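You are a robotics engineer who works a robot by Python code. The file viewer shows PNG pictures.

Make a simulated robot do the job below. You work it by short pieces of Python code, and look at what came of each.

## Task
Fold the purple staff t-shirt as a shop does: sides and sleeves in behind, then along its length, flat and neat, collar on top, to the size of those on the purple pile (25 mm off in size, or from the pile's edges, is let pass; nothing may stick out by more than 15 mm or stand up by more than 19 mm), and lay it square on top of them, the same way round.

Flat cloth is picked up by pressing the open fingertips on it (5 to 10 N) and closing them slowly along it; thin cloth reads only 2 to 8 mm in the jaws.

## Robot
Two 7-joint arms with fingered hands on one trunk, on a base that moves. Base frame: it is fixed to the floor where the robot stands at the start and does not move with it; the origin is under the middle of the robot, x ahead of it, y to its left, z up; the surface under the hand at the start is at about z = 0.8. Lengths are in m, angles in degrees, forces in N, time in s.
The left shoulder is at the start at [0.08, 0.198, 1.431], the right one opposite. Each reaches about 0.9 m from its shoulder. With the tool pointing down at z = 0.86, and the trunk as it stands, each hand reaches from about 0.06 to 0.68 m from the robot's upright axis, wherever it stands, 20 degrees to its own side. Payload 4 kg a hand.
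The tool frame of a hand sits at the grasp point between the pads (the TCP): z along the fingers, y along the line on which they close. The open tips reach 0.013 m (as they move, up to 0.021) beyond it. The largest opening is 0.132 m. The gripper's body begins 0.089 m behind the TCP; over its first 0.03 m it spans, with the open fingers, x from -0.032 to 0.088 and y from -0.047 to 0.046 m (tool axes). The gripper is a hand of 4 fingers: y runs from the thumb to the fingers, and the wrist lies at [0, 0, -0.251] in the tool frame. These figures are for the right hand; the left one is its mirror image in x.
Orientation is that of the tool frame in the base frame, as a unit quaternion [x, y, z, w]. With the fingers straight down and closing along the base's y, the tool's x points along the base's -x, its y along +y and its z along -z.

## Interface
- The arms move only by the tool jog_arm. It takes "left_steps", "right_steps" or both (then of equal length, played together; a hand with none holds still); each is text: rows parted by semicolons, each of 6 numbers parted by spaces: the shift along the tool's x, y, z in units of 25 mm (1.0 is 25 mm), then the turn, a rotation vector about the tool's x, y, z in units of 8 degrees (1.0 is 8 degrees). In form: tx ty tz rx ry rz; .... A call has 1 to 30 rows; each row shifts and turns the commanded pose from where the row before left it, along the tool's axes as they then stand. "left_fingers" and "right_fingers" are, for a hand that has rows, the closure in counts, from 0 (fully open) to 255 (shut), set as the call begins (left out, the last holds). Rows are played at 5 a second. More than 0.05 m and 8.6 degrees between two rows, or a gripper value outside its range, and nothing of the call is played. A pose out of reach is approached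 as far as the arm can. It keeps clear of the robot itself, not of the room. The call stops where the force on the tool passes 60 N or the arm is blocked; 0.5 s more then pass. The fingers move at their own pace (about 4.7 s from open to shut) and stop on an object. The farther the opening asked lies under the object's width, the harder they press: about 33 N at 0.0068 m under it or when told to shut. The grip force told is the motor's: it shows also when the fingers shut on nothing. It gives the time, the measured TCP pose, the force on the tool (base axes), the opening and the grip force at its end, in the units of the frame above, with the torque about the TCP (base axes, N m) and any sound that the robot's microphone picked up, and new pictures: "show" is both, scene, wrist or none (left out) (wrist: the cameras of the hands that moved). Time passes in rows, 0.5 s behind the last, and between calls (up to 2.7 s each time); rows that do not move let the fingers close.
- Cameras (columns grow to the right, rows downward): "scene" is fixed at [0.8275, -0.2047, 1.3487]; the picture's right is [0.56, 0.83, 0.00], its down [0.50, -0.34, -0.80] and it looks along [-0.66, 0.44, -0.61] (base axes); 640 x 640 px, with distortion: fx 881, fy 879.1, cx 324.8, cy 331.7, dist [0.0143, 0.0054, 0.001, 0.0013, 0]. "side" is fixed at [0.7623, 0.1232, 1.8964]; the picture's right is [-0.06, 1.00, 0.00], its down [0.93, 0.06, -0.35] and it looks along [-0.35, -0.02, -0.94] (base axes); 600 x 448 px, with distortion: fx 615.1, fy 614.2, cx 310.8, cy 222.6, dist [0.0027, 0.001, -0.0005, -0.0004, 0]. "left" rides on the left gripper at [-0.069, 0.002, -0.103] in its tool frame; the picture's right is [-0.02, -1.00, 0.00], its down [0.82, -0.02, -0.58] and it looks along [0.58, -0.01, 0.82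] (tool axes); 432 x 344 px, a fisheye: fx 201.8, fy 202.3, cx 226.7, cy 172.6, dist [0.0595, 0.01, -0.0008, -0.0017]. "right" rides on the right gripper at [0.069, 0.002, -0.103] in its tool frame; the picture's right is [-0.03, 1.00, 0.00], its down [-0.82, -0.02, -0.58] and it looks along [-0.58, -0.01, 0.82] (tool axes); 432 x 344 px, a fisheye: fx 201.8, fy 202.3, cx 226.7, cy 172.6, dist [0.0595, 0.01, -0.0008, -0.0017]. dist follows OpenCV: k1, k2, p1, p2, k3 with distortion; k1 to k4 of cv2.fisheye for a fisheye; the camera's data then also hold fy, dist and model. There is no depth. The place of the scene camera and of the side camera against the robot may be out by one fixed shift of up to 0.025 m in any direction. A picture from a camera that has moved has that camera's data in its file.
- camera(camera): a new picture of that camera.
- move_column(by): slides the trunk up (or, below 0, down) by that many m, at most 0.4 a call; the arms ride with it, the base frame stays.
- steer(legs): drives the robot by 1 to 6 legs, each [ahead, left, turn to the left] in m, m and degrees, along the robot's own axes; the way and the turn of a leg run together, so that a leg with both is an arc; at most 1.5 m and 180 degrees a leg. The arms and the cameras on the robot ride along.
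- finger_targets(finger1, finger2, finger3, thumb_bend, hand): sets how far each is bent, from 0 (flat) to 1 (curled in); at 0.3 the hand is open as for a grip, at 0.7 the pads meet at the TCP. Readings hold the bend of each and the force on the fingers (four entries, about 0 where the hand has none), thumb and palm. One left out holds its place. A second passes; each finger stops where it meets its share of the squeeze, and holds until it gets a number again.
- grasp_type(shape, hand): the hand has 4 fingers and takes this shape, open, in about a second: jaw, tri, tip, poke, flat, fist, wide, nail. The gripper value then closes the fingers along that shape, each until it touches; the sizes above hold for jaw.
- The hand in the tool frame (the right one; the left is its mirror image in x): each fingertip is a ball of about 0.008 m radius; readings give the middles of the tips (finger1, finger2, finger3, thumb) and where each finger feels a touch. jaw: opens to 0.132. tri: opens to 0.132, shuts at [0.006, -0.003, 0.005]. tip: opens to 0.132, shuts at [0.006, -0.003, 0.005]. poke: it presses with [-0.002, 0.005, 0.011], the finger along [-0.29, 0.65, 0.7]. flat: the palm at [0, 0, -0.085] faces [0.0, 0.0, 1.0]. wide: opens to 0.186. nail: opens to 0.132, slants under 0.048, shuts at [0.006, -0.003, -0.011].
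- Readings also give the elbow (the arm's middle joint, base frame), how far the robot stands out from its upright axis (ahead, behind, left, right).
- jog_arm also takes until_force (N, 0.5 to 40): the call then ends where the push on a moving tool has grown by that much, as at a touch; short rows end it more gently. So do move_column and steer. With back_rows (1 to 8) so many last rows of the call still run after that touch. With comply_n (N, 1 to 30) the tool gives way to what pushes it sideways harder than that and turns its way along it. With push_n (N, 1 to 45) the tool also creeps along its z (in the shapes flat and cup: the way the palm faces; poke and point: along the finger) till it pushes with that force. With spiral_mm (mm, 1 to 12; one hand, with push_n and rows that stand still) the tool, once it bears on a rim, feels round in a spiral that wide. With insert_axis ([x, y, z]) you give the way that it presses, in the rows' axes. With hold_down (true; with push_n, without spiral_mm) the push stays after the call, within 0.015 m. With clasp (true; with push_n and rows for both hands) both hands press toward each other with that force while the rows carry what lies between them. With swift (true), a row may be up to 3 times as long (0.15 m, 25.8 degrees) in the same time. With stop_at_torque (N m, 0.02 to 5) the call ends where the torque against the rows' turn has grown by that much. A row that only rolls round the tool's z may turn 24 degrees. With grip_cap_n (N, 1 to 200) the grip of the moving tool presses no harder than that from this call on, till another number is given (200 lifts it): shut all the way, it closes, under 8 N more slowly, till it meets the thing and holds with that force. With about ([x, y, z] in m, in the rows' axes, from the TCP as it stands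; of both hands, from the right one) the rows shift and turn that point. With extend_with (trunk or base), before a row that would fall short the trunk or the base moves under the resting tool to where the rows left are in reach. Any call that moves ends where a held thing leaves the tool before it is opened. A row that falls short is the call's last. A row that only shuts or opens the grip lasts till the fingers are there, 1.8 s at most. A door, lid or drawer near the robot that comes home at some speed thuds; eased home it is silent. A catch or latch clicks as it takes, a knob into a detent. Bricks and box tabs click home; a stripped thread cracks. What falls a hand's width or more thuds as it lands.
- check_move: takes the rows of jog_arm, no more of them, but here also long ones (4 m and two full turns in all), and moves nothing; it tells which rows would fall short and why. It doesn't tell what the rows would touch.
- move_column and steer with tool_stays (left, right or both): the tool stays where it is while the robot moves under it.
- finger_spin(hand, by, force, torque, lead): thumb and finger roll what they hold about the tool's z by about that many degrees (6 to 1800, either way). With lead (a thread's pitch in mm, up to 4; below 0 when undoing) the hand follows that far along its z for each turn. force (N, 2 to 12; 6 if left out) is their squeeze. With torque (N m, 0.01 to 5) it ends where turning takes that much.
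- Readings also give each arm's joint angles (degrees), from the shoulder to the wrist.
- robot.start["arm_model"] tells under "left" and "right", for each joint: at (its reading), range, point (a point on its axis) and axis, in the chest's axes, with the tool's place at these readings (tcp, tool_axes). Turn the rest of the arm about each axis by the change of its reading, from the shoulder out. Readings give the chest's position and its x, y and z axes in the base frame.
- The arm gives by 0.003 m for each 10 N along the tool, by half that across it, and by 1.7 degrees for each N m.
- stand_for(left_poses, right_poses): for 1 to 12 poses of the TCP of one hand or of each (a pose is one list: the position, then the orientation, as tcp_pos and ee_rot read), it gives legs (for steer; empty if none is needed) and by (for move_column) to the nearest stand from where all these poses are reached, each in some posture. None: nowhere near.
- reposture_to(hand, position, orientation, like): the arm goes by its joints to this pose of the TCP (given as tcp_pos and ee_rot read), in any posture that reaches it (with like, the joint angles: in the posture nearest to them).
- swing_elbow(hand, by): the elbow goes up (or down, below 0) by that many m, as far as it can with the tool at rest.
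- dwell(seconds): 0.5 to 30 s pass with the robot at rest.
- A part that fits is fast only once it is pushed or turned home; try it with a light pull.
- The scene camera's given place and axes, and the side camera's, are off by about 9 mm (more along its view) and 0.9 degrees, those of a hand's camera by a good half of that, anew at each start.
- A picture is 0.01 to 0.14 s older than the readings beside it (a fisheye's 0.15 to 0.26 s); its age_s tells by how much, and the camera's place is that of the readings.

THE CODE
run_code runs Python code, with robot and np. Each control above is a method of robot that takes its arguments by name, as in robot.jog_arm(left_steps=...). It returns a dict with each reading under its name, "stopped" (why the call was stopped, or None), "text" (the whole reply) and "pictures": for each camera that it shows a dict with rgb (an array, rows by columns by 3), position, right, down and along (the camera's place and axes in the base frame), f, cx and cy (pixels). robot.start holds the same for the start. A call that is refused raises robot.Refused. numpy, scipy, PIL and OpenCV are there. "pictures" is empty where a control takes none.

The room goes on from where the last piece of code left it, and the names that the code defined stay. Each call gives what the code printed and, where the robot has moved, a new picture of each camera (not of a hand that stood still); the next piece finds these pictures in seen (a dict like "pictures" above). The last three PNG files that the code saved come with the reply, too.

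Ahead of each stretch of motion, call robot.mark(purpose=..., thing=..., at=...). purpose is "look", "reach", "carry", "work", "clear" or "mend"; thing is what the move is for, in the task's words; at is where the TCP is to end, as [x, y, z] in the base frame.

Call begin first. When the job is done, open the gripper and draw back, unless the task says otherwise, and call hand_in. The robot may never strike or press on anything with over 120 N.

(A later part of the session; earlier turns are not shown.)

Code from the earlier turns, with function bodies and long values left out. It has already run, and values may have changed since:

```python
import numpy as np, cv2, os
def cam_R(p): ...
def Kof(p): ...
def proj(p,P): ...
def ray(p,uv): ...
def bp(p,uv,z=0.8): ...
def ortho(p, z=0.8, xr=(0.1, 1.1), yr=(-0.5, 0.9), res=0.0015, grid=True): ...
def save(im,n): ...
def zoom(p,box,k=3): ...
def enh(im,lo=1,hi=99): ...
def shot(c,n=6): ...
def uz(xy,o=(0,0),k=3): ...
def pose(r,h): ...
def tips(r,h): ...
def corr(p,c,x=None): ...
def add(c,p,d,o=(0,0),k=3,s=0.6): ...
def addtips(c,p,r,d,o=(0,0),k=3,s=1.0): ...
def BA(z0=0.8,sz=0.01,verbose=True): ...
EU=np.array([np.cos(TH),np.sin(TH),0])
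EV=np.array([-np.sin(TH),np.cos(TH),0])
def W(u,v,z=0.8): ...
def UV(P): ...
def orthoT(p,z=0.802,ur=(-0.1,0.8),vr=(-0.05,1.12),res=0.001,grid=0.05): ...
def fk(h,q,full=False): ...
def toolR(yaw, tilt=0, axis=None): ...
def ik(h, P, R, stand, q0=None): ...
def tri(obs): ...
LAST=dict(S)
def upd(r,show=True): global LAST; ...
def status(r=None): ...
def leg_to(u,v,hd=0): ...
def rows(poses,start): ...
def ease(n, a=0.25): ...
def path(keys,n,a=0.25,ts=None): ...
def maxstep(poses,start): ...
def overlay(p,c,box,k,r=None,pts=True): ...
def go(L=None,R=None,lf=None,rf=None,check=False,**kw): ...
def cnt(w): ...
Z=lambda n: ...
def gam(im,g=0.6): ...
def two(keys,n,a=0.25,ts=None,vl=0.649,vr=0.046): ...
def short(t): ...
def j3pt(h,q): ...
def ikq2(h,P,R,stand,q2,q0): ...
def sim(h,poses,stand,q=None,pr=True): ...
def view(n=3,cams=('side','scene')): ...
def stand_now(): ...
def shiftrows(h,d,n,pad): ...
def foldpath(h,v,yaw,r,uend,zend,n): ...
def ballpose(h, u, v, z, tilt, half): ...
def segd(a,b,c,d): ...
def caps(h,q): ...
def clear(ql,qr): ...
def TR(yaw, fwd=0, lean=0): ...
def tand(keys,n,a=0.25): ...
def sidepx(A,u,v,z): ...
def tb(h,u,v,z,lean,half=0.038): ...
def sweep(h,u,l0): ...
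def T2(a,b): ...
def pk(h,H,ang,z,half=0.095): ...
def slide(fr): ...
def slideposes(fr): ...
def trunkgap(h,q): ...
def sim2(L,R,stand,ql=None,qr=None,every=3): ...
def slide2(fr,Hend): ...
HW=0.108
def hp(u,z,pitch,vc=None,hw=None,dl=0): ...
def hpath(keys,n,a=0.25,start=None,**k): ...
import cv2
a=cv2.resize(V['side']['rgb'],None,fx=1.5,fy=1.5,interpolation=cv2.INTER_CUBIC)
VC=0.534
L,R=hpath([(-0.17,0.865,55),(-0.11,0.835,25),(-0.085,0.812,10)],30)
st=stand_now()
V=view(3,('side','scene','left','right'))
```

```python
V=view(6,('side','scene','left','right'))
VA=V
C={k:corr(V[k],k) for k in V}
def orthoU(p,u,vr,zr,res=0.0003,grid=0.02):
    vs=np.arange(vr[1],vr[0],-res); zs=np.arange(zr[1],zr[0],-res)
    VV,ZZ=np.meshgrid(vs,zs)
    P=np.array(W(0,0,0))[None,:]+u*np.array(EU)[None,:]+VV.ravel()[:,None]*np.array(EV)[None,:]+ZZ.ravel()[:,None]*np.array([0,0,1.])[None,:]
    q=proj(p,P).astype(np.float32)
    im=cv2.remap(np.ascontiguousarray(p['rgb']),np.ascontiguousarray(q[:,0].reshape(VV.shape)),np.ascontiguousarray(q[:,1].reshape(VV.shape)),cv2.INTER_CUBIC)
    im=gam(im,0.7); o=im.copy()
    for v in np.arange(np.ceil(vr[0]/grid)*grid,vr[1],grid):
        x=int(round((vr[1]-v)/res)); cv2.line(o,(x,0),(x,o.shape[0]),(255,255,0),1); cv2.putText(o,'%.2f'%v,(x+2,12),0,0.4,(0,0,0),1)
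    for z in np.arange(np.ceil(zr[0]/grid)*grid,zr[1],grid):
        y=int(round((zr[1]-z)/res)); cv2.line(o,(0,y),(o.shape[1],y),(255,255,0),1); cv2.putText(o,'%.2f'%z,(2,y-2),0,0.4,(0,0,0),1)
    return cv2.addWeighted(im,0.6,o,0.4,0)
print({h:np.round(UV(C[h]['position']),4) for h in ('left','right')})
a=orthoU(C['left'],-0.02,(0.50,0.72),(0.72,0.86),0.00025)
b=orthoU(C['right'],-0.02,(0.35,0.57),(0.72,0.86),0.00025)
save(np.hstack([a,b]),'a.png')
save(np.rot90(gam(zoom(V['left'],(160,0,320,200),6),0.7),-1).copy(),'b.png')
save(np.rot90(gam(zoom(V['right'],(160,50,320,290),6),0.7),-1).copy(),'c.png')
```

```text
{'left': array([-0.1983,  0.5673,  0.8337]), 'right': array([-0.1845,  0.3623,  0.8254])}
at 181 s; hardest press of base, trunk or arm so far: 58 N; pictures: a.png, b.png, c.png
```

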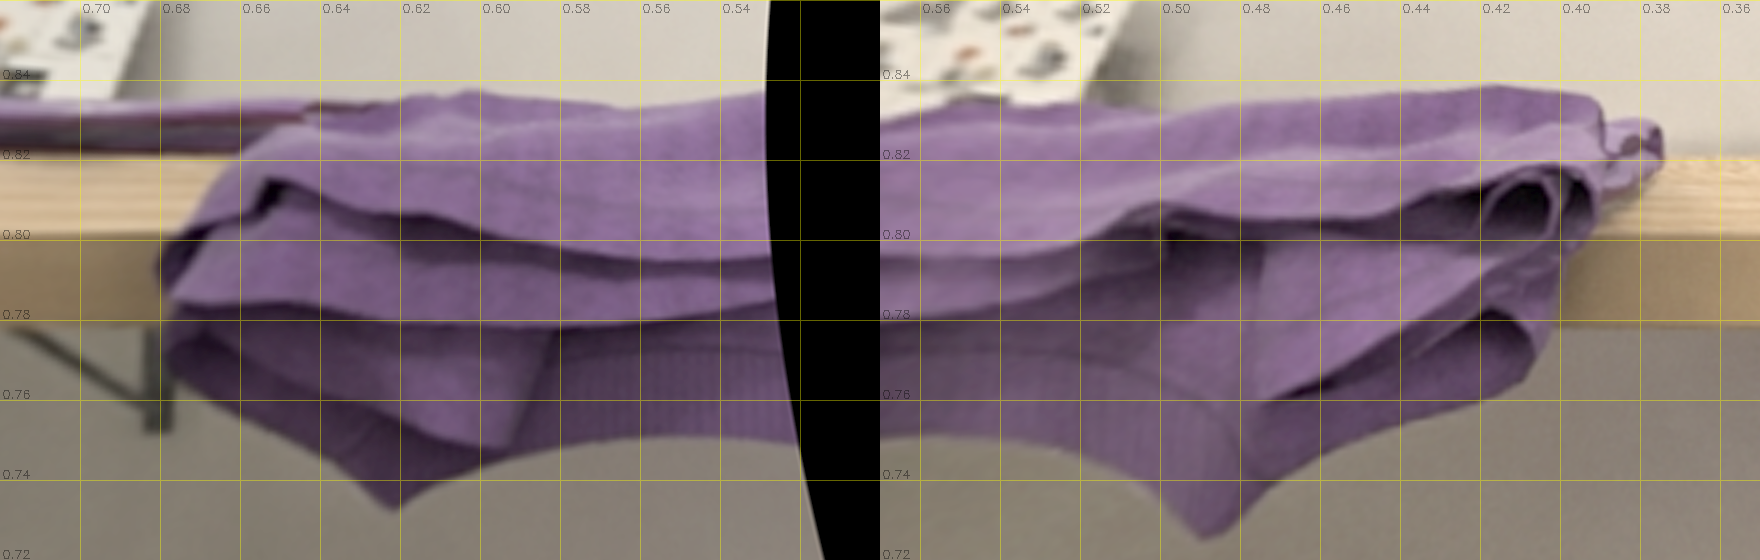

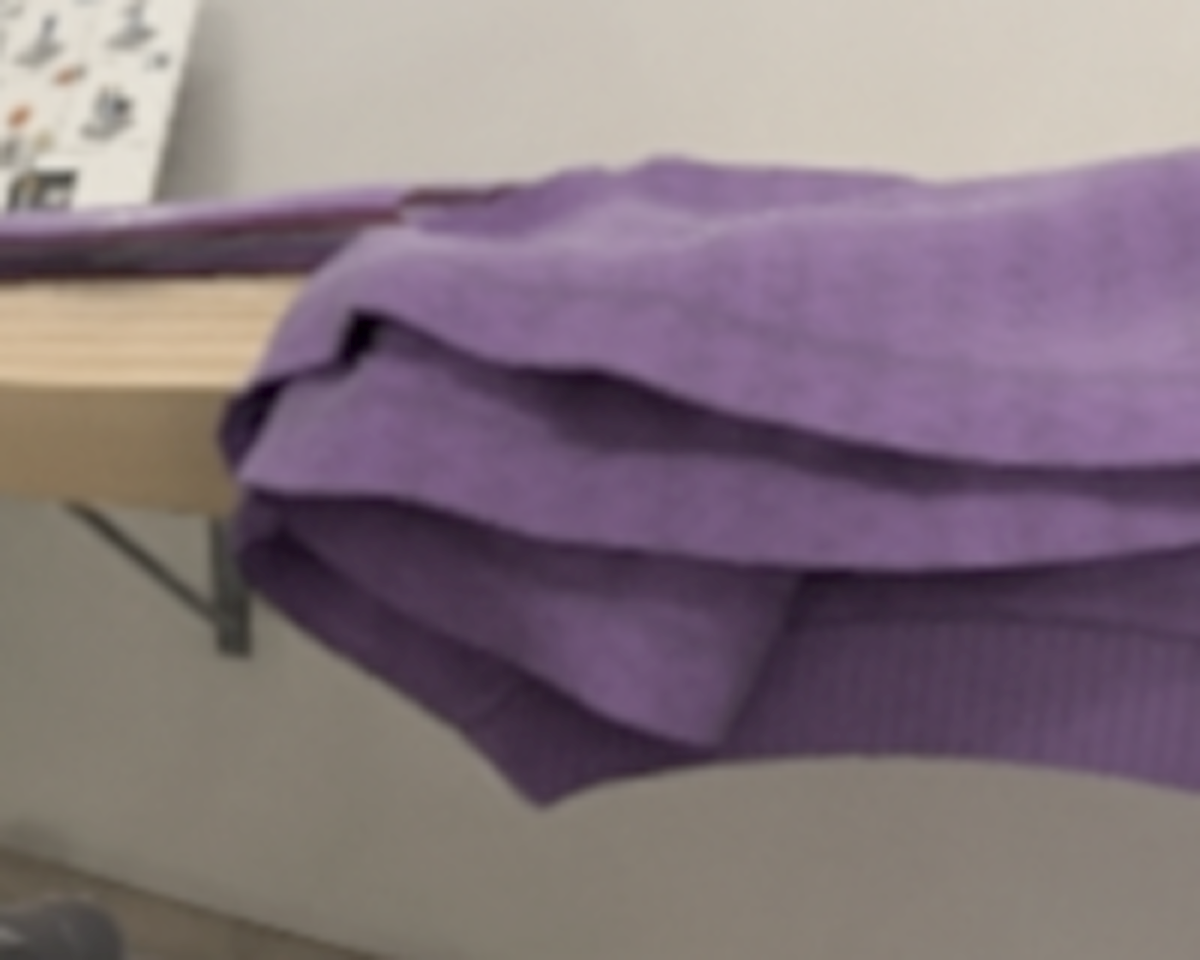

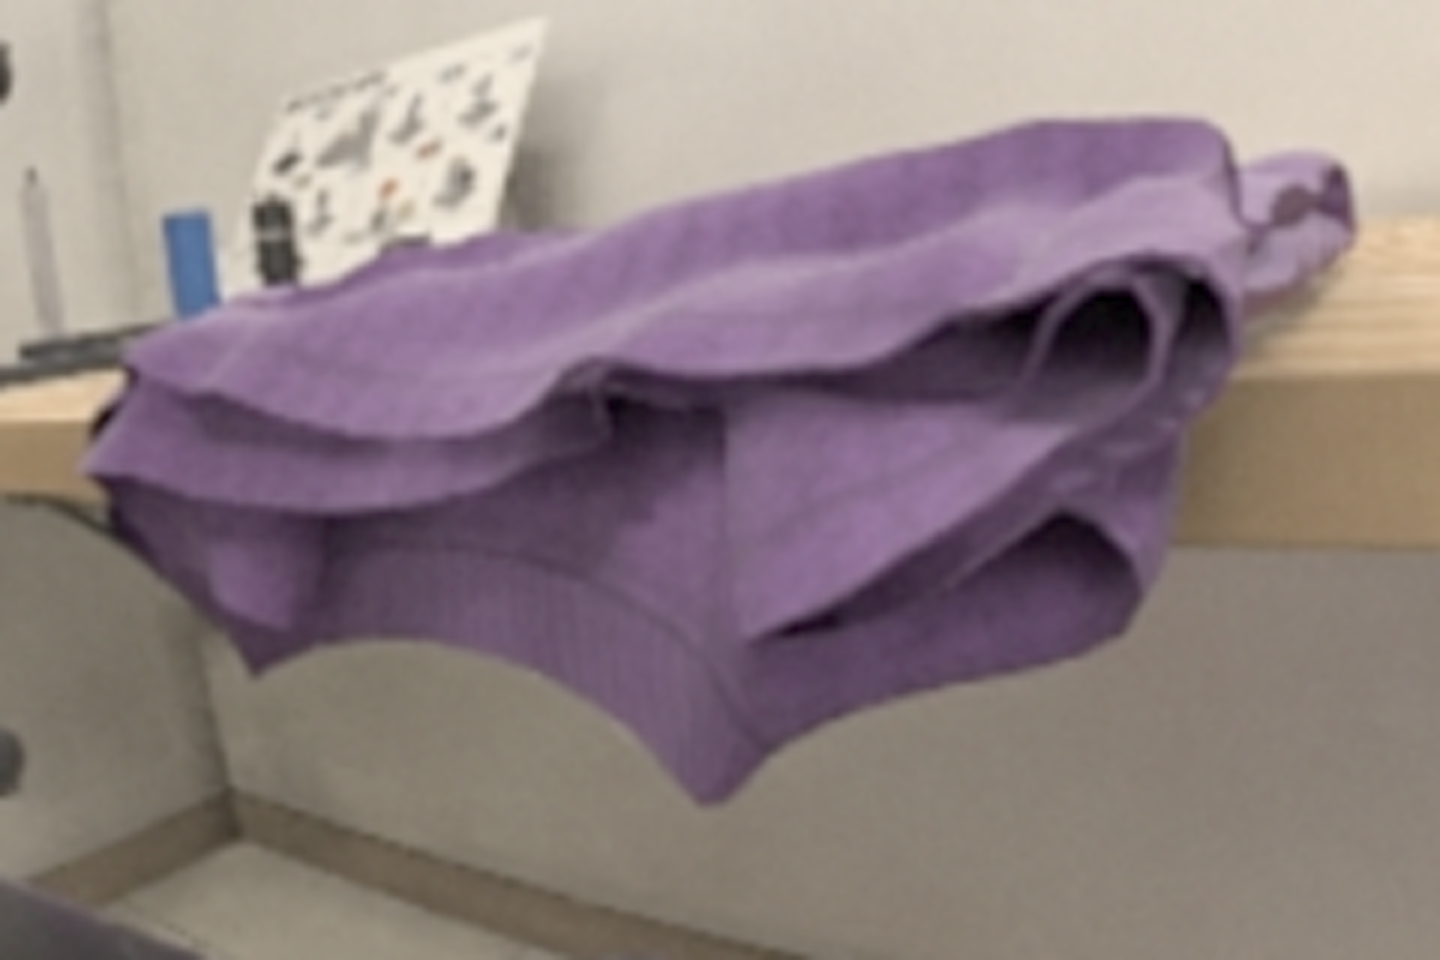

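```python
def ub(xy):  # rot90(-1) of zoom(left,(160,0,320,200),6)
    x,y=xy; return (160+(y+0.5)/6-0.5, (1200-1-x+0.5)/6-0.5)
def uc(xy):
    x,y=xy; return (160+(y+0.5)/6-0.5, 50+(1440-1-x+0.5)/6-0.5)
pairs={'collar tip L':((543,806),(257,678)),'flap shoulder L':((712,748),(290,630)),'flap hem corner L':((240,487),(82,472)),'top hem kink L':((360,310),(125,362)),'flap top':((805,575),(330,515))}
for k,(a,b) in pairs.items():
    r=tri([(C['left'],ub(a)),(C['right'],uc(b))])
    P=r[0] if isinstance(r,tuple) else r
    print(k,np.round(UV(P),4), np.round(proj(C['left'],P)[0]-ub(a),1), np.round(proj(C['right'],P)[0]-uc(b),1))
def onU(p,uv,u):
    o=np.array(UV(p['position'])); q=np.array(UV(bp(p,uv,p['position'][2]-0.01))) 
    d=q-o
    return o+d*(u-o[0])/d[0]
for nm,xy in {'table top edge':(1400,372),'table low edge':(1400,547),'collar tip R':(712,805),'shoulder corner R':(1130,632),'flap sh R':(750,638),'hem corner':(1230,310)}.items():
    print(nm,[np.round(onU(C['right'],uc(xy),u),3) for u in (0,-0.01,-0.03)])
for nm,xy in {'table top edge':(100,388),'table low edge':(100,502),'shoulder corner L':(237,565)}.items():
    print(nm,[np.round(onU(C['left'],ub(xy),u),3) for u in (0,-0.01,-0.03)])
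# finger outline in the plane of the near fingers
def fingerplane(h,p,r,x0,res=0.0003):
    P0,R0=pose(r,h)
    zs=np.arange(-0.10,0.06,res); ys=np.arange(0.1,-0.1,-res)*(1 if h=='left' else -1)
    ZZ,YY=np.meshgrid(zs,ys)
    P=P0+R0.apply(np.c_[np.full(ZZ.size,x0),YY.ravel(),ZZ.ravel()])
    q=proj(p,P).astype(np.float32)
    im=gam(cv2.remap(np.ascontiguousarray(p['rgb']),np.ascontiguousarray(q[:,0].reshape(ZZ.shape)),np.ascontiguousarray(q[:,1].reshape(ZZ.shape)),cv2.INTER_CUBIC),0.6)
    o=im.copy()
    for z in np.arange(-0.1,0.06,0.02):
        x=int(round((z+0.1)/res)); cv2.line(o,(x,0),(x,o.shape[0]),(255,255,0),1); cv2.putText(o,'%.2f'%z,(x+2,12),0,0.4,(0,0,0),1)
    for y in np.arange(-0.1,0.1,0.02):
        yy=int(round((0.1-y)/res)); cv2.line(o,(0,yy),(o.shape[1],yy),(255,255,0),1); cv2.putText(o,'%.2f'%y,(2,yy-2),0,0.4,(0,0,0),1)
    return cv2.addWeighted(im,0.6,o,0.4,0)
save(np.hstack([fingerplane('left',C['left'],LAST,-0.018),fingerplane('right',C['right'],LAST,0.018)]),'a.png')
save(orthoT(C['side'],0.81,(-0.12,0.32),(0.33,0.80),0.0005,0.02),'b.png')
print([ (w,cnt(w)) for w in (0.132,0.1,0.08,0.06,0.04,0.02,0.01,0)])
```

```text
collar tip L [-0.0248  0.6197  0.7358] [-0.2 -0. ] [0.1 0. ]
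flap shoulder L [-0.0306  0.5923  0.7531] [-0.2 -0. ] [0.1 0. ]
flap hem corner L [-0.0387  0.6654  0.7903] [-0.8 -0.1] [0.5 0. ]
top hem kink L [-0.0301  0.6472  0.8173] [-0.8 -0. ] [ 0.5 -0. ]
flap top [-0.0217  0.5813  0.7782] [-0.6 -0.1] [0.4 0. ]
table top edge [array([[0.   , 0.547, 1.01 ]]), array([[-0.01 ,  0.537,  1.   ]]), array([[-0.03 ,  0.517,  0.98 ]])]
table low edge [array([[0.   , 0.547, 1.01 ]]), array([[-0.01 ,  0.537,  1.   ]]), array([[-0.03 ,  0.517,  0.98 ]])]
collar tip R [array([[0.   , 0.547, 1.01 ]]), array([[-0.01 ,  0.537,  1.   ]]), array([[-0.03 ,  0.517,  0.98 ]])]
shoulder corner R [array([[0.   , 0.547, 1.01 ]]), array([[-0.01 ,  0.537,  1.   ]]), array([[-0.03 ,  0.517,  0.98 ]])]
flap sh R [array([[0.   , 0.547, 1.01 ]]), array([[-0.01 ,  0.537,  1.   ]]), array([[-0.03 ,  0.517,  0.98 ]])]
hem corner [array([[0.   , 0.547, 1.01 ]]), array([[-0.01 ,  0.537,  1.   ]]), array([[-0.03 ,  0.517,  0.98 ]])]
table top edge [array([[0.   , 0.766, 1.032]]), array([[-0.01 ,  0.756,  1.022]]), array([[-0.03 ,  0.736,  1.002]])]
table low edge [array([[0.   , 0.766, 1.032]]), array([[-0.01 ,  0.756,  1.022]]), array([[-0.03 ,  0.736,  1.002]])]
shoulder corner L [array([[-0.   ,  0.766,  1.032]]), array([[-0.01 ,  0.756,  1.022]]), array([[-0.03 ,  0.736,  1.002]])]
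[(0.132, 0), (0.1, 62), (0.08, 100), (0.06, 139), (0.04, 178), (0.02, 216), (0.01, 236), (0, 255)]
at 181 s; hardest press of base, trunk or arm so far: 58 N; pictures: a.png, b.png
```

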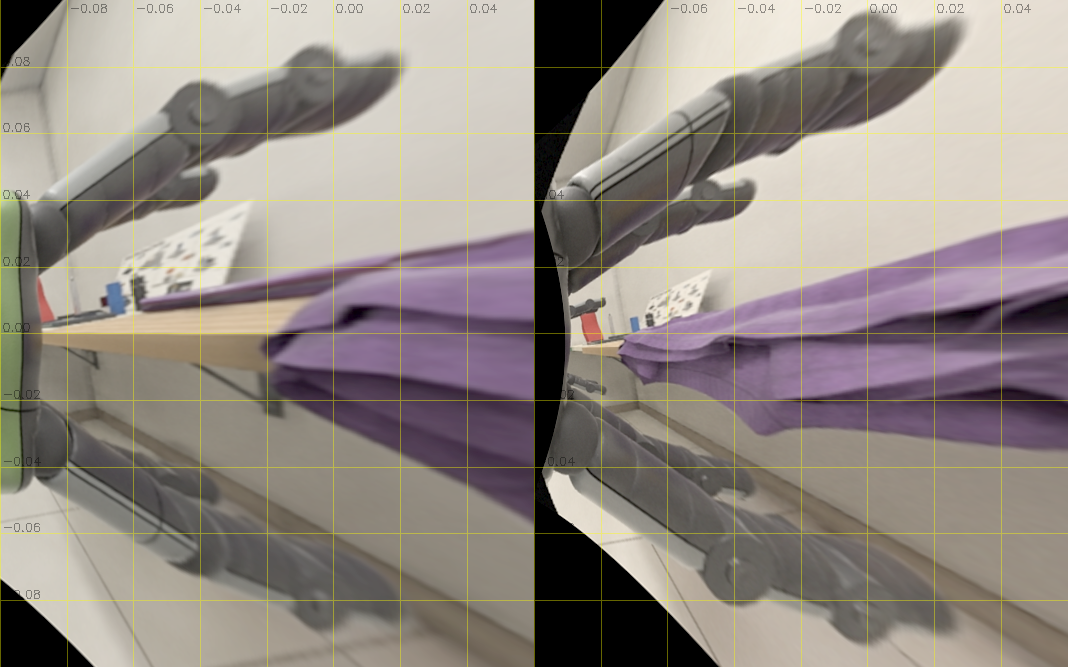

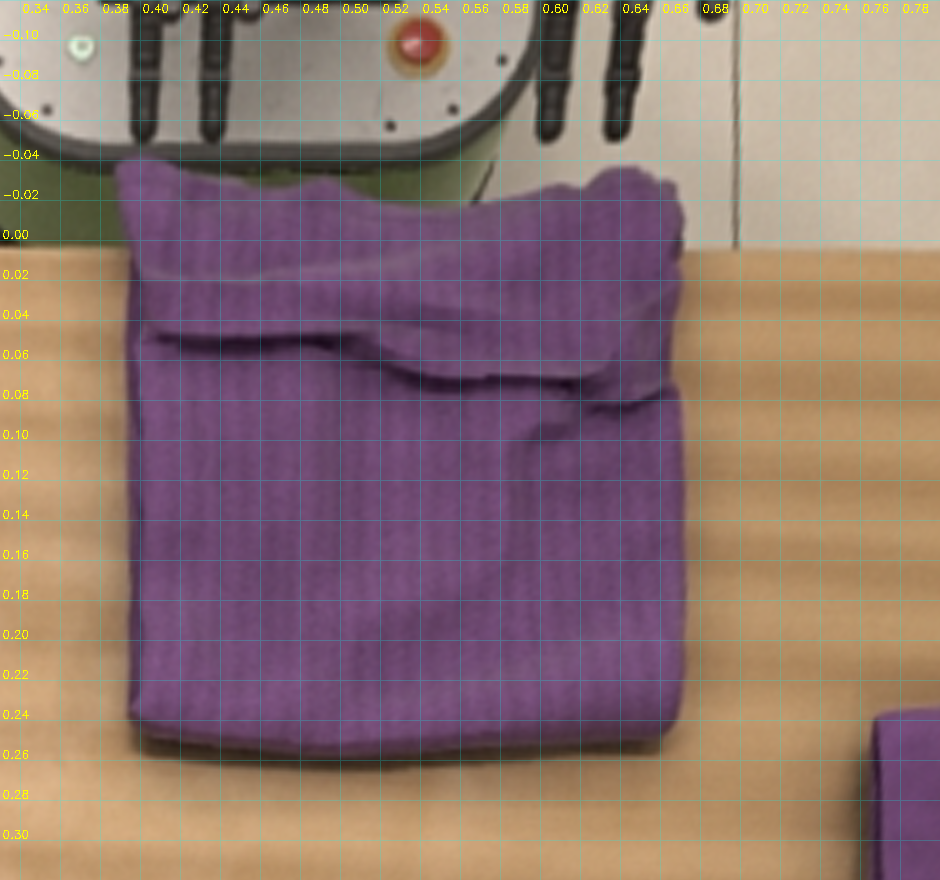

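```python
VC=0.5375; HW=0.1035
L,R=hpath([(-0.045,0.794,2),(-0.002,0.793,0)],12)
sim2(L,R,stand_now(),every=4)
t=go(L,R,check=True); print(short(t))
if 'every row is in reach' in t:
    r=go(L,R)
def side_views(n=3,name='c.png',box=(100,0,350,300),k=3):
    global V,C
    V=view(n,('side','scene','left','right')); C={k_:corr(V[k_],k_) for k_ in V}
    save(np.hstack([np.rot90(gam(zoom(V[h],box,k),0.7),-1) for h in ('left','right')]).copy(),name)
side_views()
for h in ('left','right'): print(h,np.round([UV(p) for p in tips(LAST,h)],4).tolist())
```

```text
0 [-28, -21, 2, 86, -105, -35, 131] 0 [-30, -20, -1, 87, 60, 38, 110] 0 (0.074, 'cam', 'wrist') (0.076, 0.079)
   4 [-25, -11, -3, 74, -123, -41, 152] 0 [-28, -9, -5, 74, 40, 43, 126] 0 (0.067, 'cam', 'wrist') (0.084, 0.089)
   8 [-22, -3, -5, 64, -132, -45, 162] 0 [-24, -1, -7, 65, 28, 47, 135] 0 (0.065, 'cam', 'wrist') (0.095, 0.098)
   11 [-20, 1, -6, 60, -136, -46, 166] 0 [-23, 3, -8, 60, 24, 47, 138] 0 (0.066, 'cam', 'wrist') (0.101, 0.103)
   worst arms 0.065 trunk 0.075
every row is in reach
t 183.6 stopped None
  left uvz [-0.0018  0.642   0.7927] F [-3.5, 2.1, 3.9] w 0.1316 gf 0.0 ff [0.0, 0.0, 0.0, 0.0, 0.1, 0.0] q [-20, 1, -6, 61, -135, -46, 165]
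  right uvz [-0.0016  0.4342  0.7927] F [-4.1, 0.6, -6.4] w 0.132 gf 0.0 ff [0.0, 0.2, 0.0, 0.1, 0.0, 0.0] q [-23, 2, -8, 61, 25, 47, 138]
  base [-0.573  0.531] 0.3 chest z 1.3341
left [[0.0032, 0.6228, 0.8672], [0.0025, 0.6597, 0.8664], [0.0026, 0.6598, 0.7183], [0.0046, 0.6251, 0.7185]]
right [[0.0031, 0.4162, 0.7186], [0.0031, 0.4519, 0.7183], [0.0038, 0.4517, 0.8669], [0.0051, 0.4148, 0.8661]]
at 184 s; hardest press of base, trunk or arm so far: 58 N; pictures: scene, right, left, side, c.png
```

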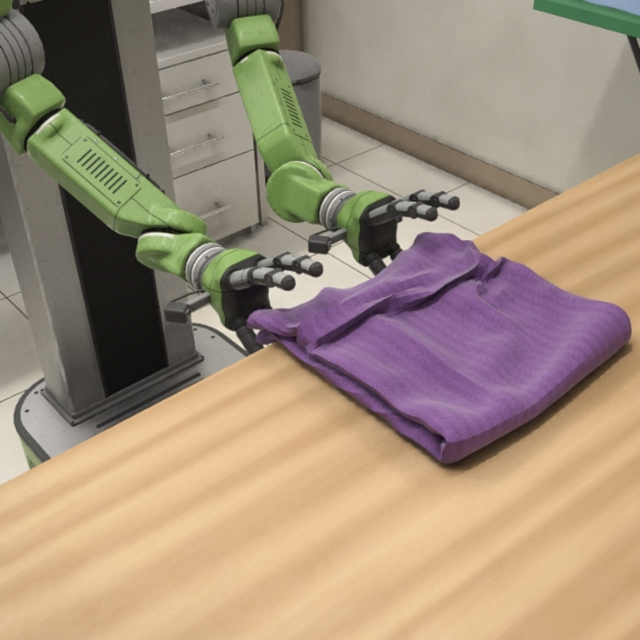

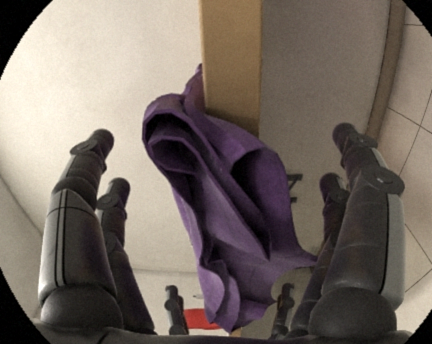

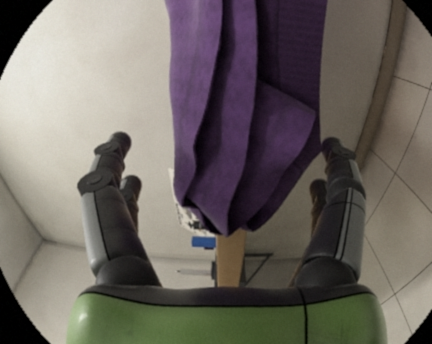

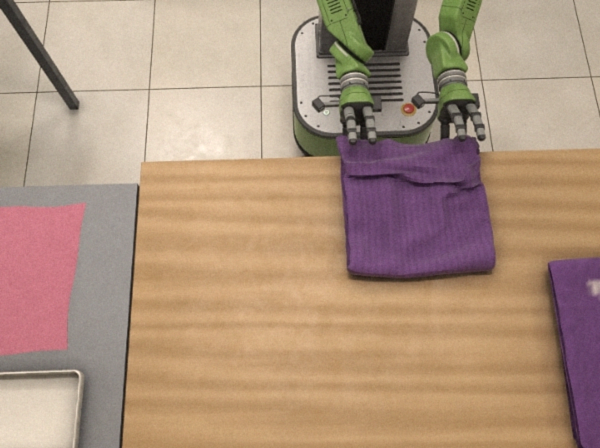

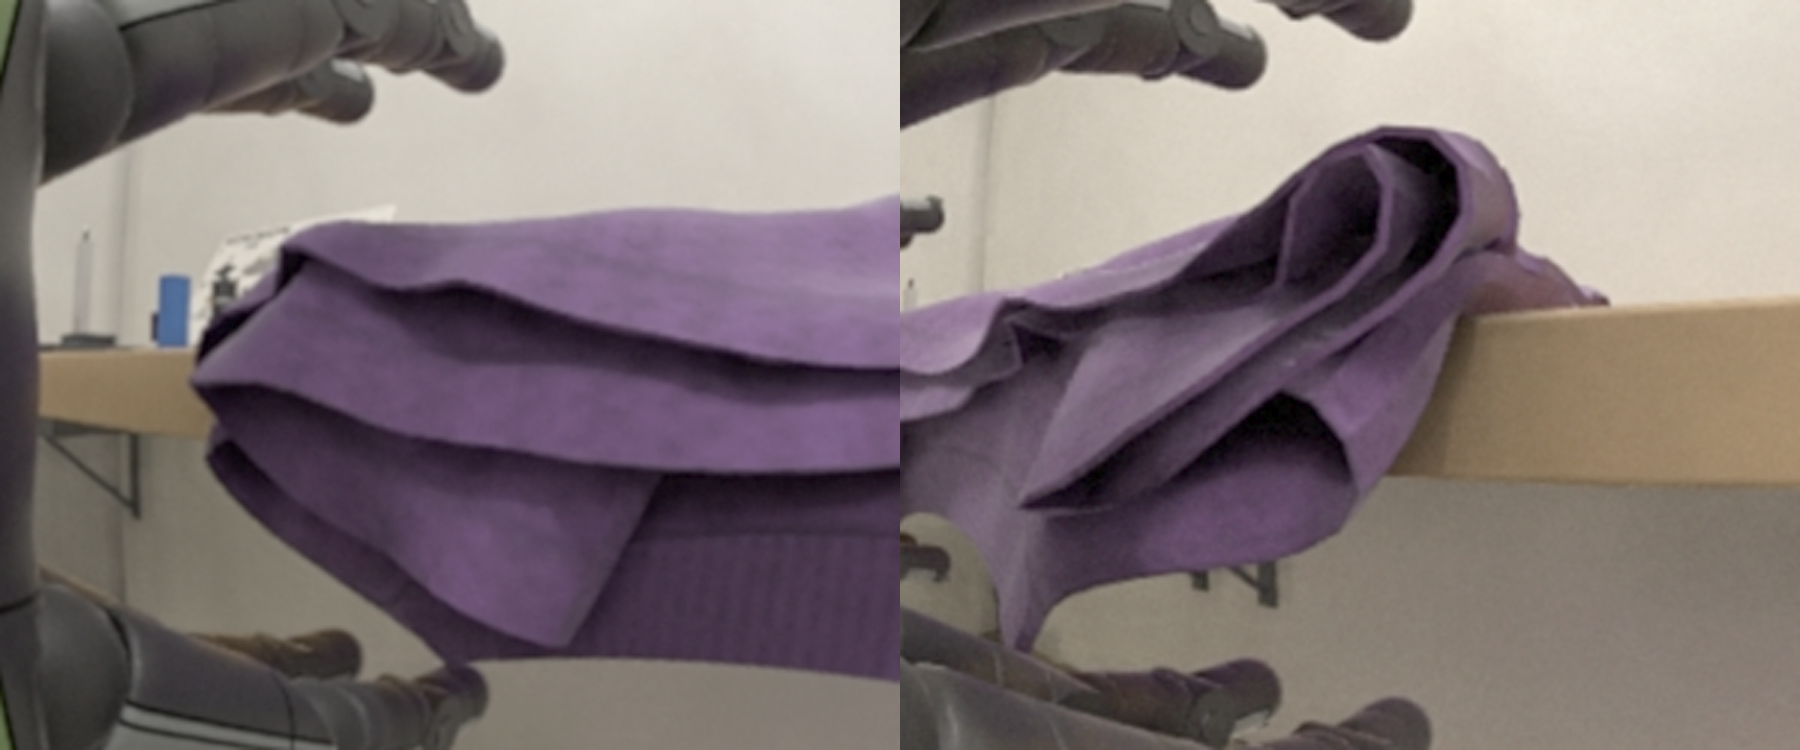

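```python
VB=V
CA={k:corr(VA[k],k) for k in VA}; CB=C
def ur_(xy,off=900,box=(100,0,350,300),k=3):
    x,y=xy; x-=off; Hh=(box[3]-box[1])*k
    return (box[0]+(y+0.5)/k-0.5, box[1]+(Hh-1-x+0.5)/k-0.5)
def dirT(p,uv):
    o,d=None,None
    q=np.array(bp(p,uv,p['position'][2]-0.01)).reshape(3); o=np.array(p['position'])
    d=q-o
    if np.dot(d,p['along'])<0: d=-d
    d/=np.linalg.norm(d)
    return np.array(UV(o)), np.array([d@EU,d@EV,d[2]])
def line_uz(obs):
    A=[];b=[]
    for p,uv in obs:
        o,d=dirT(p,uv); n=np.array([d[2],-d[0]]); n/=np.linalg.norm(n)
        A.append(n); b.append(n@o[[0,2]])
    return np.linalg.lstsq(np.array(A),np.array(b),rcond=None)[0]
print('top edge R',line_uz([(CA['right'],uc((1400,372))),(CB['right'],ur_((1700,302)))]))
print('low edge R',line_uz([(CA['right'],uc((1400,547))),(CB['right'],ur_((1700,484)))]))
print('top edge L',line_uz([(CA['left'],ub((100,388))),(CB['left'],ur_((120,350),0))]))
print('low edge L',line_uz([(CA['left'],ub((100,502))),(CB['left'],ur_((120,427),0))]))
for k,(a,b) in {'collar tip R':((712,805),(1018,650)),'shoulder corner R':((1130,632),(1337,535)),'flap hem R':((750,638),(1020,505)),'flap fold top':((1065,512),(1283,393)),'inner loop top':((1105,285),(1370,147)),'top hem kink':((597,360),(1010,300))}.items():
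    P=tri([(CA['right'],uc(a)),(CB['right'],ur_(b))]); P=P[0] if isinstance(P,tuple) else P
    print(k,np.round(UV(P),4),np.round(proj(CB['right'],P)[0]-ur_(b),1))
for k,(a,b) in {'collar tip L':((543,806),(447,668)),'flap sh L':((712,748),(567,645)),'flap hem corner L':((240,487),(192,383)),'shoulder corner L':((237,565),(207,457)),'top hem kink':((360,310),(295,248)),'top hem 2':((600,372),(460,283))}.items():
    P=tri([(CA['left'],ub(a)),(CB['left'],ur_(b,0))]); P=P[0] if isinstance(P,tuple) else P
    print(k,np.round(UV(P),4),np.round(proj(CB['left'],P)[0]-ur_(b,0),1))
```

```text
top edge R [-0.00563797  0.79942147]
low edge R [-0.00262228  0.77338397]
top edge L [-0.00463411  0.79851716]
low edge L [0.01093818 0.76946148]
collar tip R [-0.0463  0.4669  0.7422] [0.9 0.1]
shoulder corner R [-0.0447  0.4014  0.7737] [-1.3 -0.6]
flap hem R [-0.0511  0.4529  0.7722] [0. 0.]
flap fold top [-0.0422  0.4097  0.7885] [-0.4 -0.3]
inner loop top [-0.0371  0.4018  0.8169] [2.2 4.8]
top hem kink [-0.0302  0.4909  0.8102] [0.1 0. ]
collar tip L [0.0025 0.6279 0.7223] [2.7 0.6]
flap sh L [-0.0169  0.5943  0.7464] [0.2 0.1]
flap hem corner L [-0.0385  0.6656  0.7896] [0.3 0.2]
shoulder corner L [-0.0281  0.6736  0.7727] [0.3 0.1]
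top hem kink [-0.0279  0.6481  0.8165] [0.4 0.3]
top hem 2 [-0.0291  0.6107  0.8073] [-0.5 -0.6]
at 184 s; hardest press of base, trunk or arm so far: 58 N; pictures: none, as the robot has not moved
```

```python
V=view(8,('left','right')); C={k:corr(V[k],k) for k in V}
im=gam(zoom(V['left'],(270,90,370,210),8),0.55)
for P in [W(-0.0248,0.6197,0.7358),W(-0.0306,0.5923,0.7531)]+list(tips(LAST,'left')):
    q=proj(C['left'],P)[0]; cv2.circle(im,(int((q[0]-270+0.5)*8),int((q[1]-90+0.5)*8)),5,(0,255,0),-1)
im2=gam(zoom(V['right'],(240,210,340,330),8),0.55)
for P in [W(-0.0248,0.6197,0.7358),W(-0.0463,0.4669,0.7422)]+list(tips(LAST,'left')):
    q=proj(C['right'],P)[0]; cv2.circle(im2,(int((q[0]-240+0.5)*8),int((q[1]-210+0.5)*8)),5,(0,255,0),-1)
save(np.hstack([np.rot90(im,-1),np.rot90(im2,-1)]).copy(),'a.png')
```

```text
at 184 s; hardest press of base, trunk or arm so far: 58 N; pictures: a.png
```

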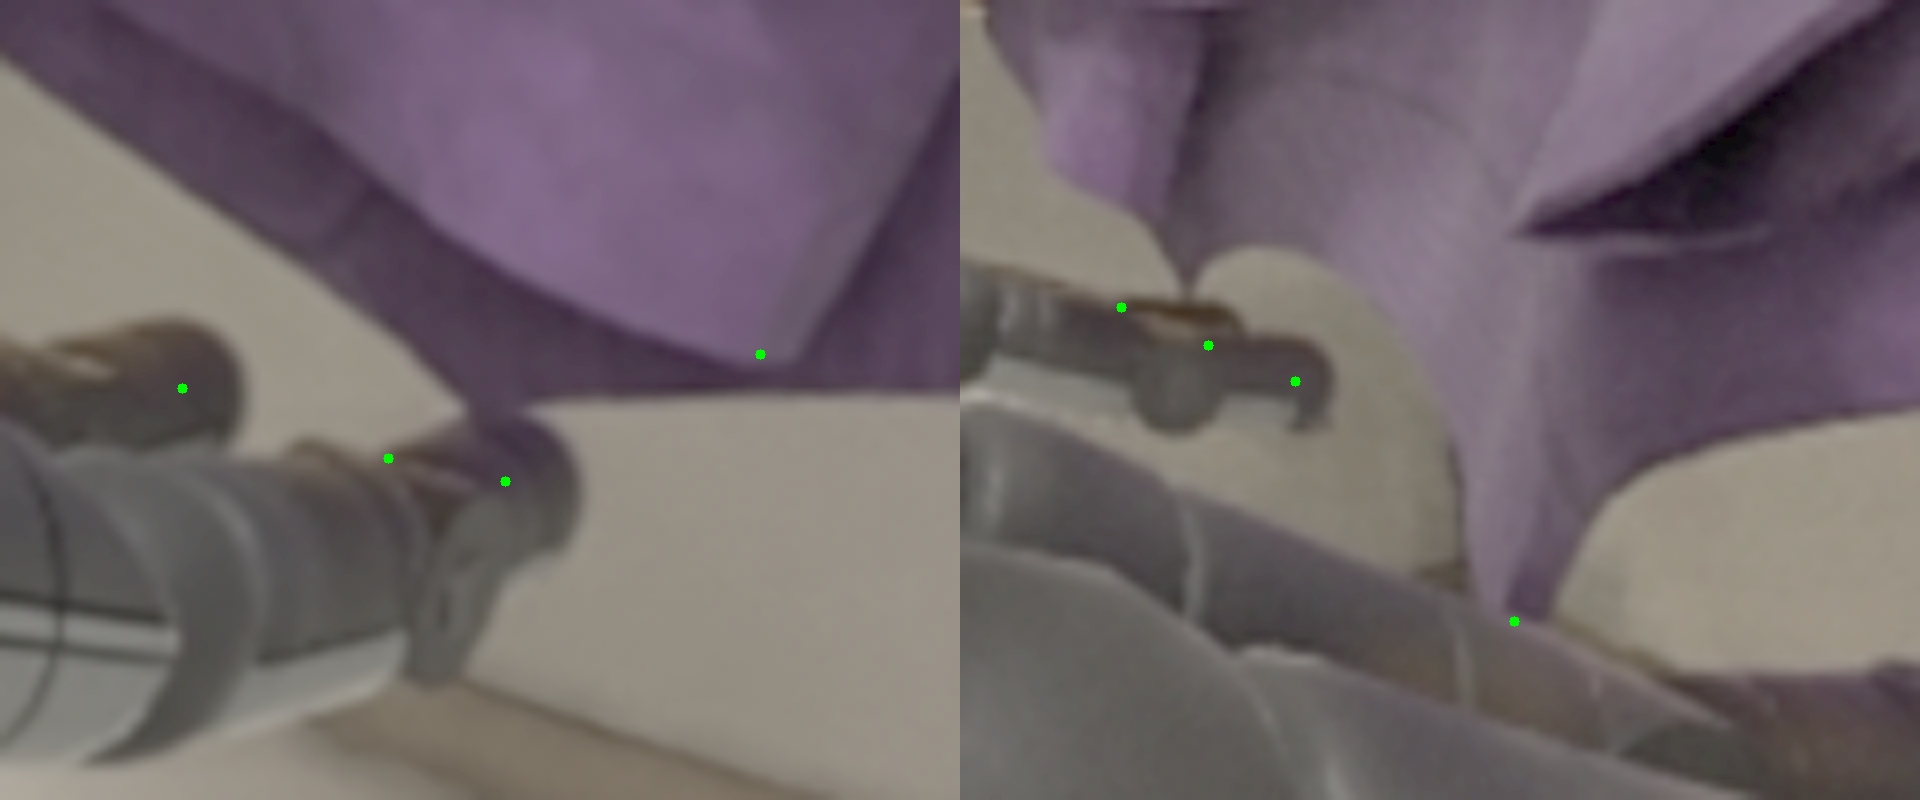

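```python
def hk(h,u,z,pitch,v=None):
    if v is None: v=VC+(HW if h=='left' else -HW)
    return (np.array(W(u,v,z)), hp(u,z,pitch)[0 if h=='left' else 1][1])
from scipy.interpolate import PchipInterpolator as PC
i=np.arange(1,12)
uL=PC([0,3,7,11],[-0.002,0.008,0.001,-0.011])(i); uR=PC([0,4,11],[-0.002,-0.003,-0.011])(i); zz=PC([0,4,11],[0.793,0.793,0.797])(i)
L=[hk('left',a,z,0,0.642) for a,z in zip(uL,zz)]; R=[hk('right',a,z,0,0.434) for a,z in zip(uR,zz)]
robot.mark(purpose="reach", thing="purple t-shirt, overhanging collar and hem end", at=[float(x) for x in hk('left',-0.018,0.812,8,0.642)[0]])
r=go(L,R,lf=cnt(0.07),rf=cnt(0.07))
side_views()
for h in ('left','right'): print(h,np.round([UV(p) for p in tips(LAST,h)],4).tolist(), LAST[h+'_fingertips'])
```

```text
t 185.8 stopped stopped in row 10 (left hand): the held thing left the tool; the commanded pose is now the measured one
  left uvz [-0.004   0.6415  0.795 ] F [-0.7, 3.1, 3.9] w 0.0689 gf 0.0 ff [0.0, 0.0, 0.0, 0.0, 0.0, 0.1] q [-20, 0, -6, 62, -135, -45, 164]
  right uvz [-0.0084  0.434   0.795 ] F [-0.6, 1.7, -7.4] w 0.0694 gf 0.0 ff [0.0, 0.0, 0.0, 0.0, 0.0, 0.0] q [-24, 1, -7, 62, 26, 47, 137]
  base [-0.573  0.531] 0.3 chest z 1.3341
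left [[0.0009, 0.6239, 0.8374], [0.0017, 0.6593, 0.8372], [0.0007, 0.6598, 0.7527], [0.0007, 0.6235, 0.7536]] [[-0.0175, 0.0425, 0.0049], [0.0179, 0.0422, 0.0057], [0.0181, -0.0424, 0.0048], [-0.0181, -0.0413, 0.0047]]
right [[-0.0034, 0.4169, 0.752], [-0.0028, 0.4521, 0.7515], [-0.0024, 0.4526, 0.8375], [-0.0036, 0.4152, 0.8368]] [[0.0168, 0.0431, 0.005], [-0.0184, 0.0434, 0.0056], [-0.0184, -0.0426, 0.006], [0.019, -0.0417, 0.0048]]
at 186 s; hardest press of base, trunk or arm so far: 58 N; pictures: scene, right, left, side, c.png
```

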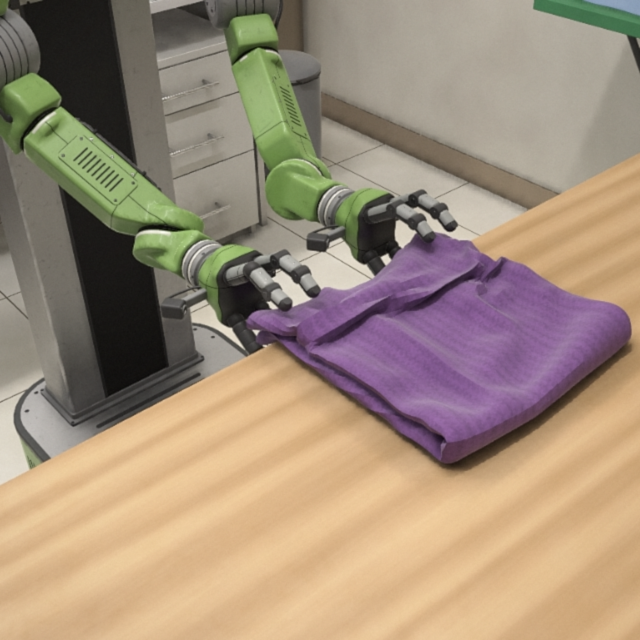

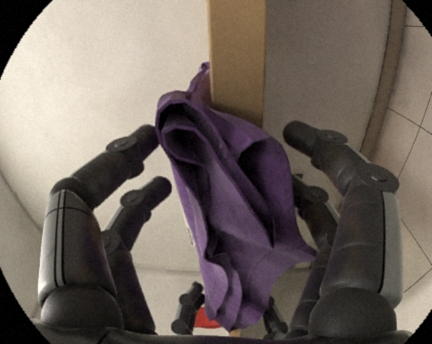

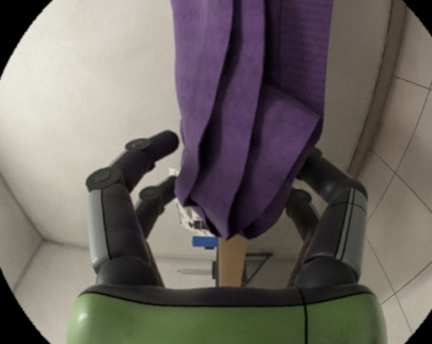

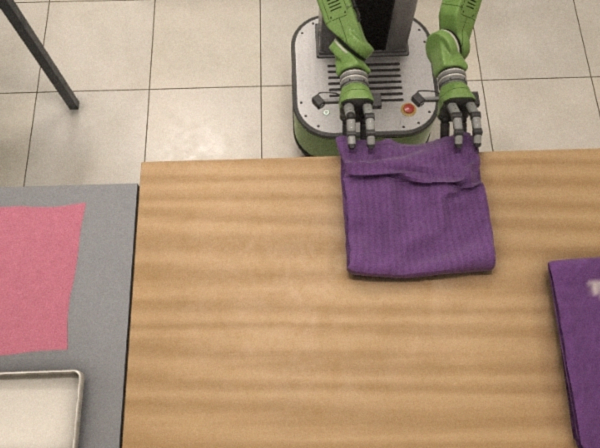

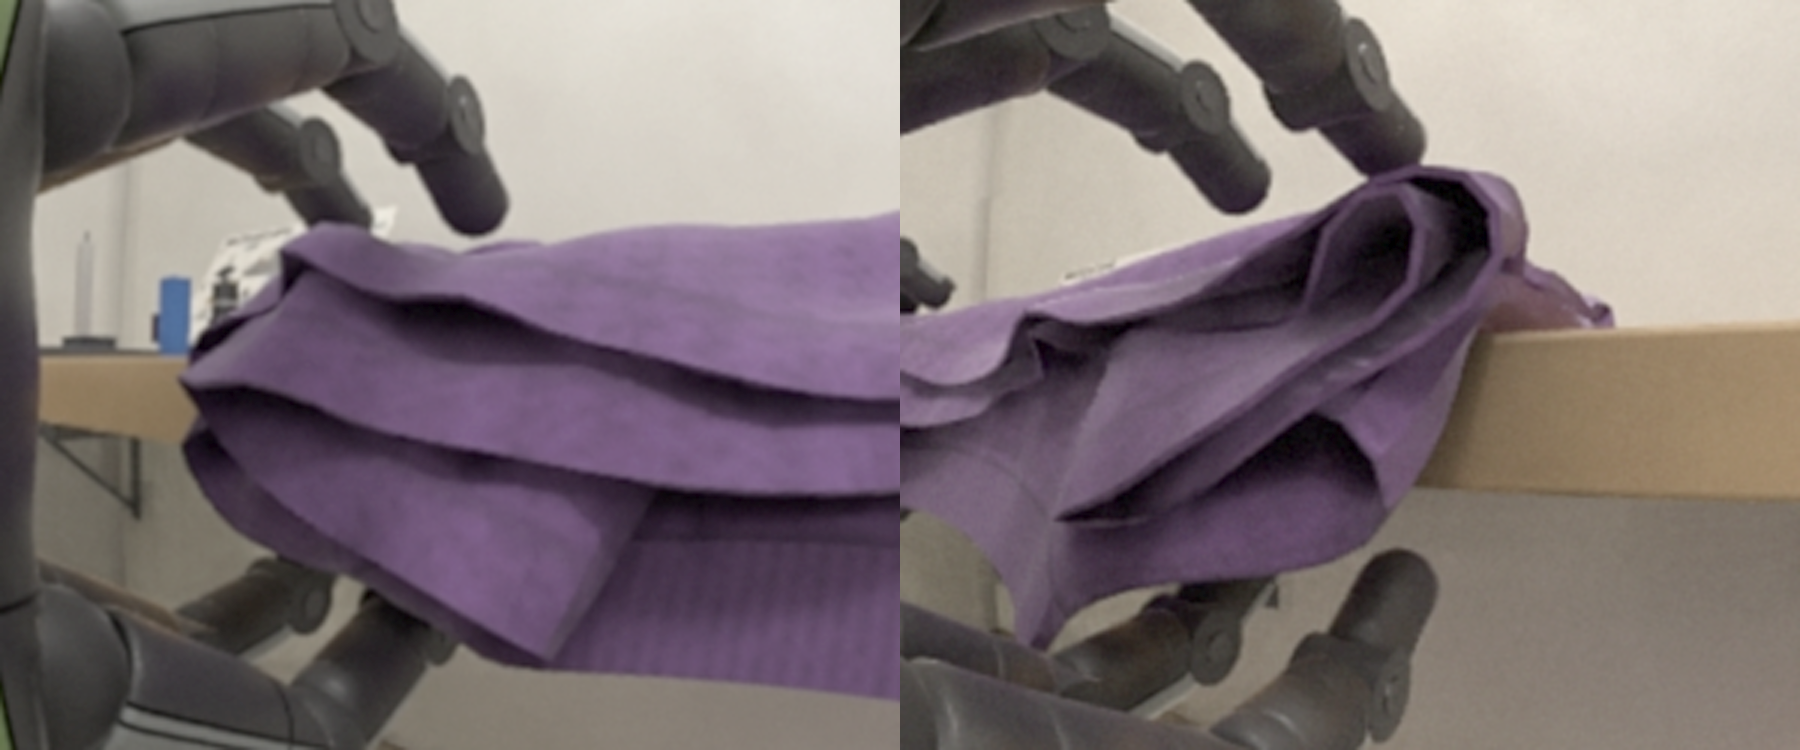

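```python
V=view(8,('left','right')); C={k:corr(V[k],k) for k in V}
im=gam(zoom(V['left'],(250,90,370,230),7),0.5)
im2=gam(zoom(V['right'],(200,205,320,345),7),0.5)
H=min(im.shape[0],im2.shape[0])
save(np.hstack([np.rot90(im,-1),np.rot90(im2,-1)]).copy(),'a.png')
```

```text
at 186 s; hardest press of base, trunk or arm so far: 58 N; pictures: a.png
```

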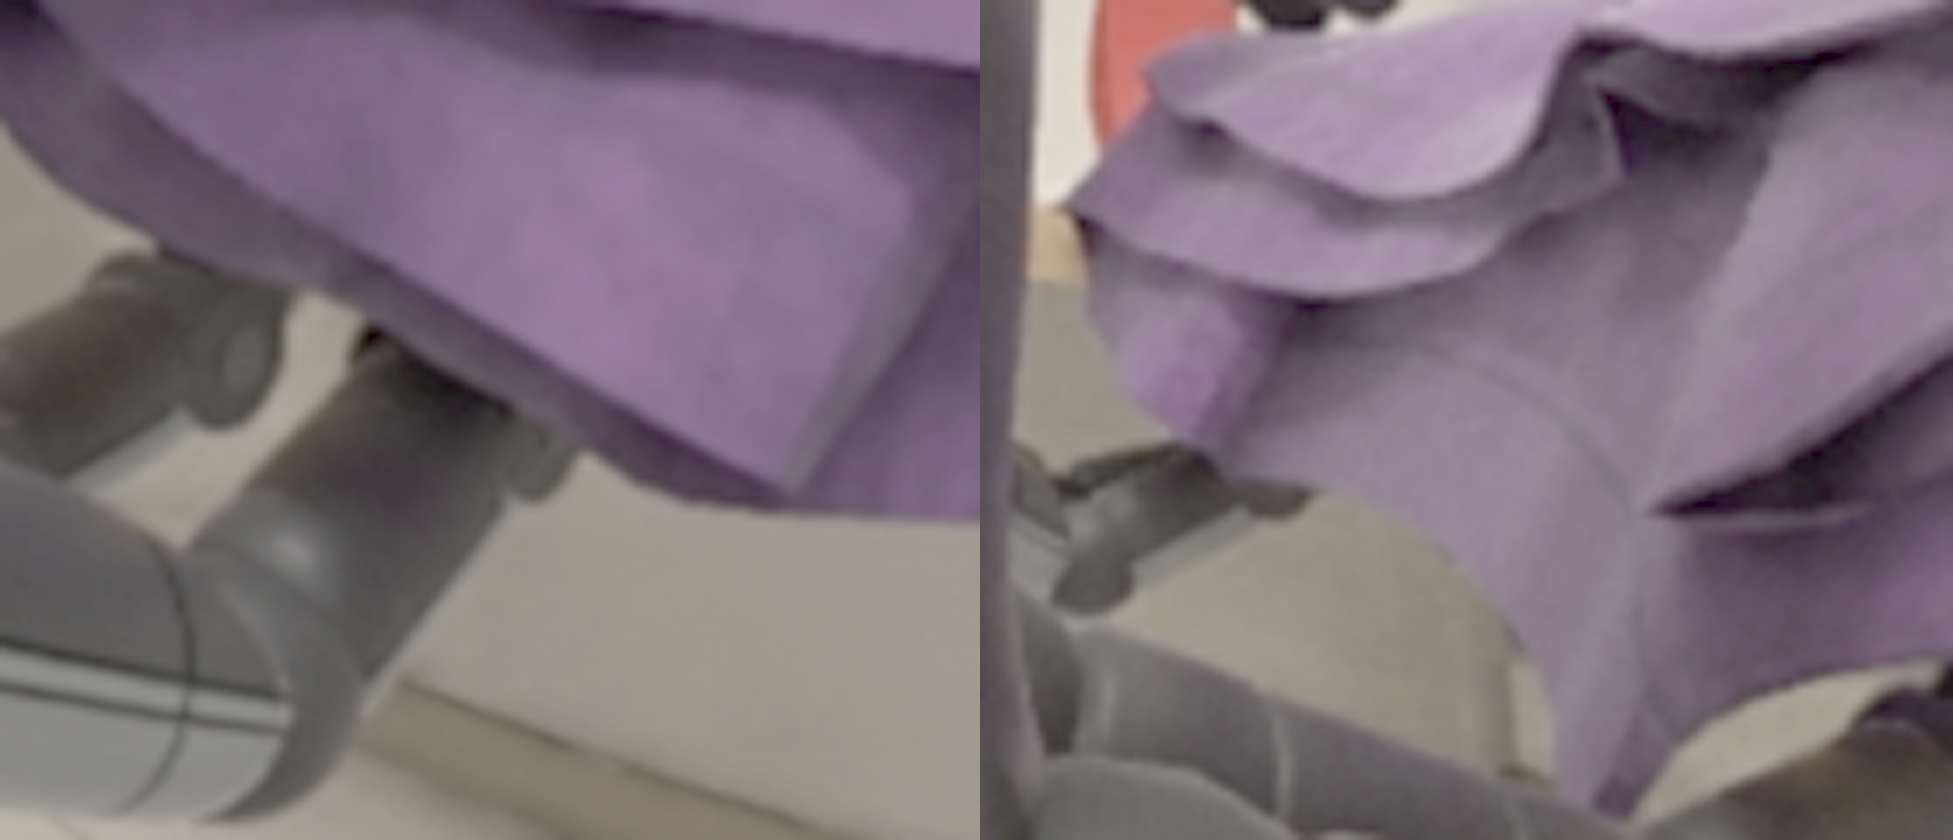

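```python
i=np.arange(1,7)/6
P0=np.array(UV(pose(LAST,'left')[0]))
L=[hk('left',P0[0]+(-0.011-P0[0])*a,P0[2]+(0.790-P0[2])*a,0,P0[1]+(0.6465-P0[1])*a**2) for a in i]
robot.mark(purpose="mend", thing="purple t-shirt, curled collar tip", at=[float(x) for x in L[-1][0]])
r=go(L,None,lf=cnt(0.108))
V=view(6,('left','right')); C={k:corr(V[k],k) for k in V}
im=gam(zoom(V['left'],(250,90,370,230),7),0.5)
im2=gam(zoom(V['right'],(220,205,340,345),7),0.5)
save(np.hstack([np.rot90(im,-1),np.rot90(im2,-1)]).copy(),'a.png')
for h in ('left','right'): print(h,np.round([UV(p) for p in tips(LAST,h)],4).tolist())
```

```text
t 188.0 stopped None
  left uvz [-0.0119  0.6461  0.7907] F [-1.0, 1.4, 5.1] w 0.1089 gf 0.1 ff [0.1, 0.0, 0.0, 0.1, 0.0, 0.1] q [-20, -1, -6, 62, -136, -46, 166]
  right uvz [-0.0082  0.434   0.7951] F [-0.6, 1.7, -7.4] w 0.0694 gf 0.0 ff [0.1, 0.0, 0.0, 0.1, 0.0, 0.0] q [-24, 1, -7, 62, 26, 47, 137]
  base [-0.573  0.531] 0.3 chest z 1.3341
left [[-0.0068, 0.6278, 0.8534], [-0.0063, 0.6641, 0.8532], [-0.0059, 0.6641, 0.7286], [-0.007, 0.6286, 0.7287]]
right [[-0.0032, 0.417, 0.7521], [-0.0026, 0.4522, 0.7516], [-0.0022, 0.4527, 0.8376], [-0.0034, 0.4153, 0.8369]]
at 188 s; hardest press of base, trunk or arm so far: 58 N; pictures: scene, left, side, a.png
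```

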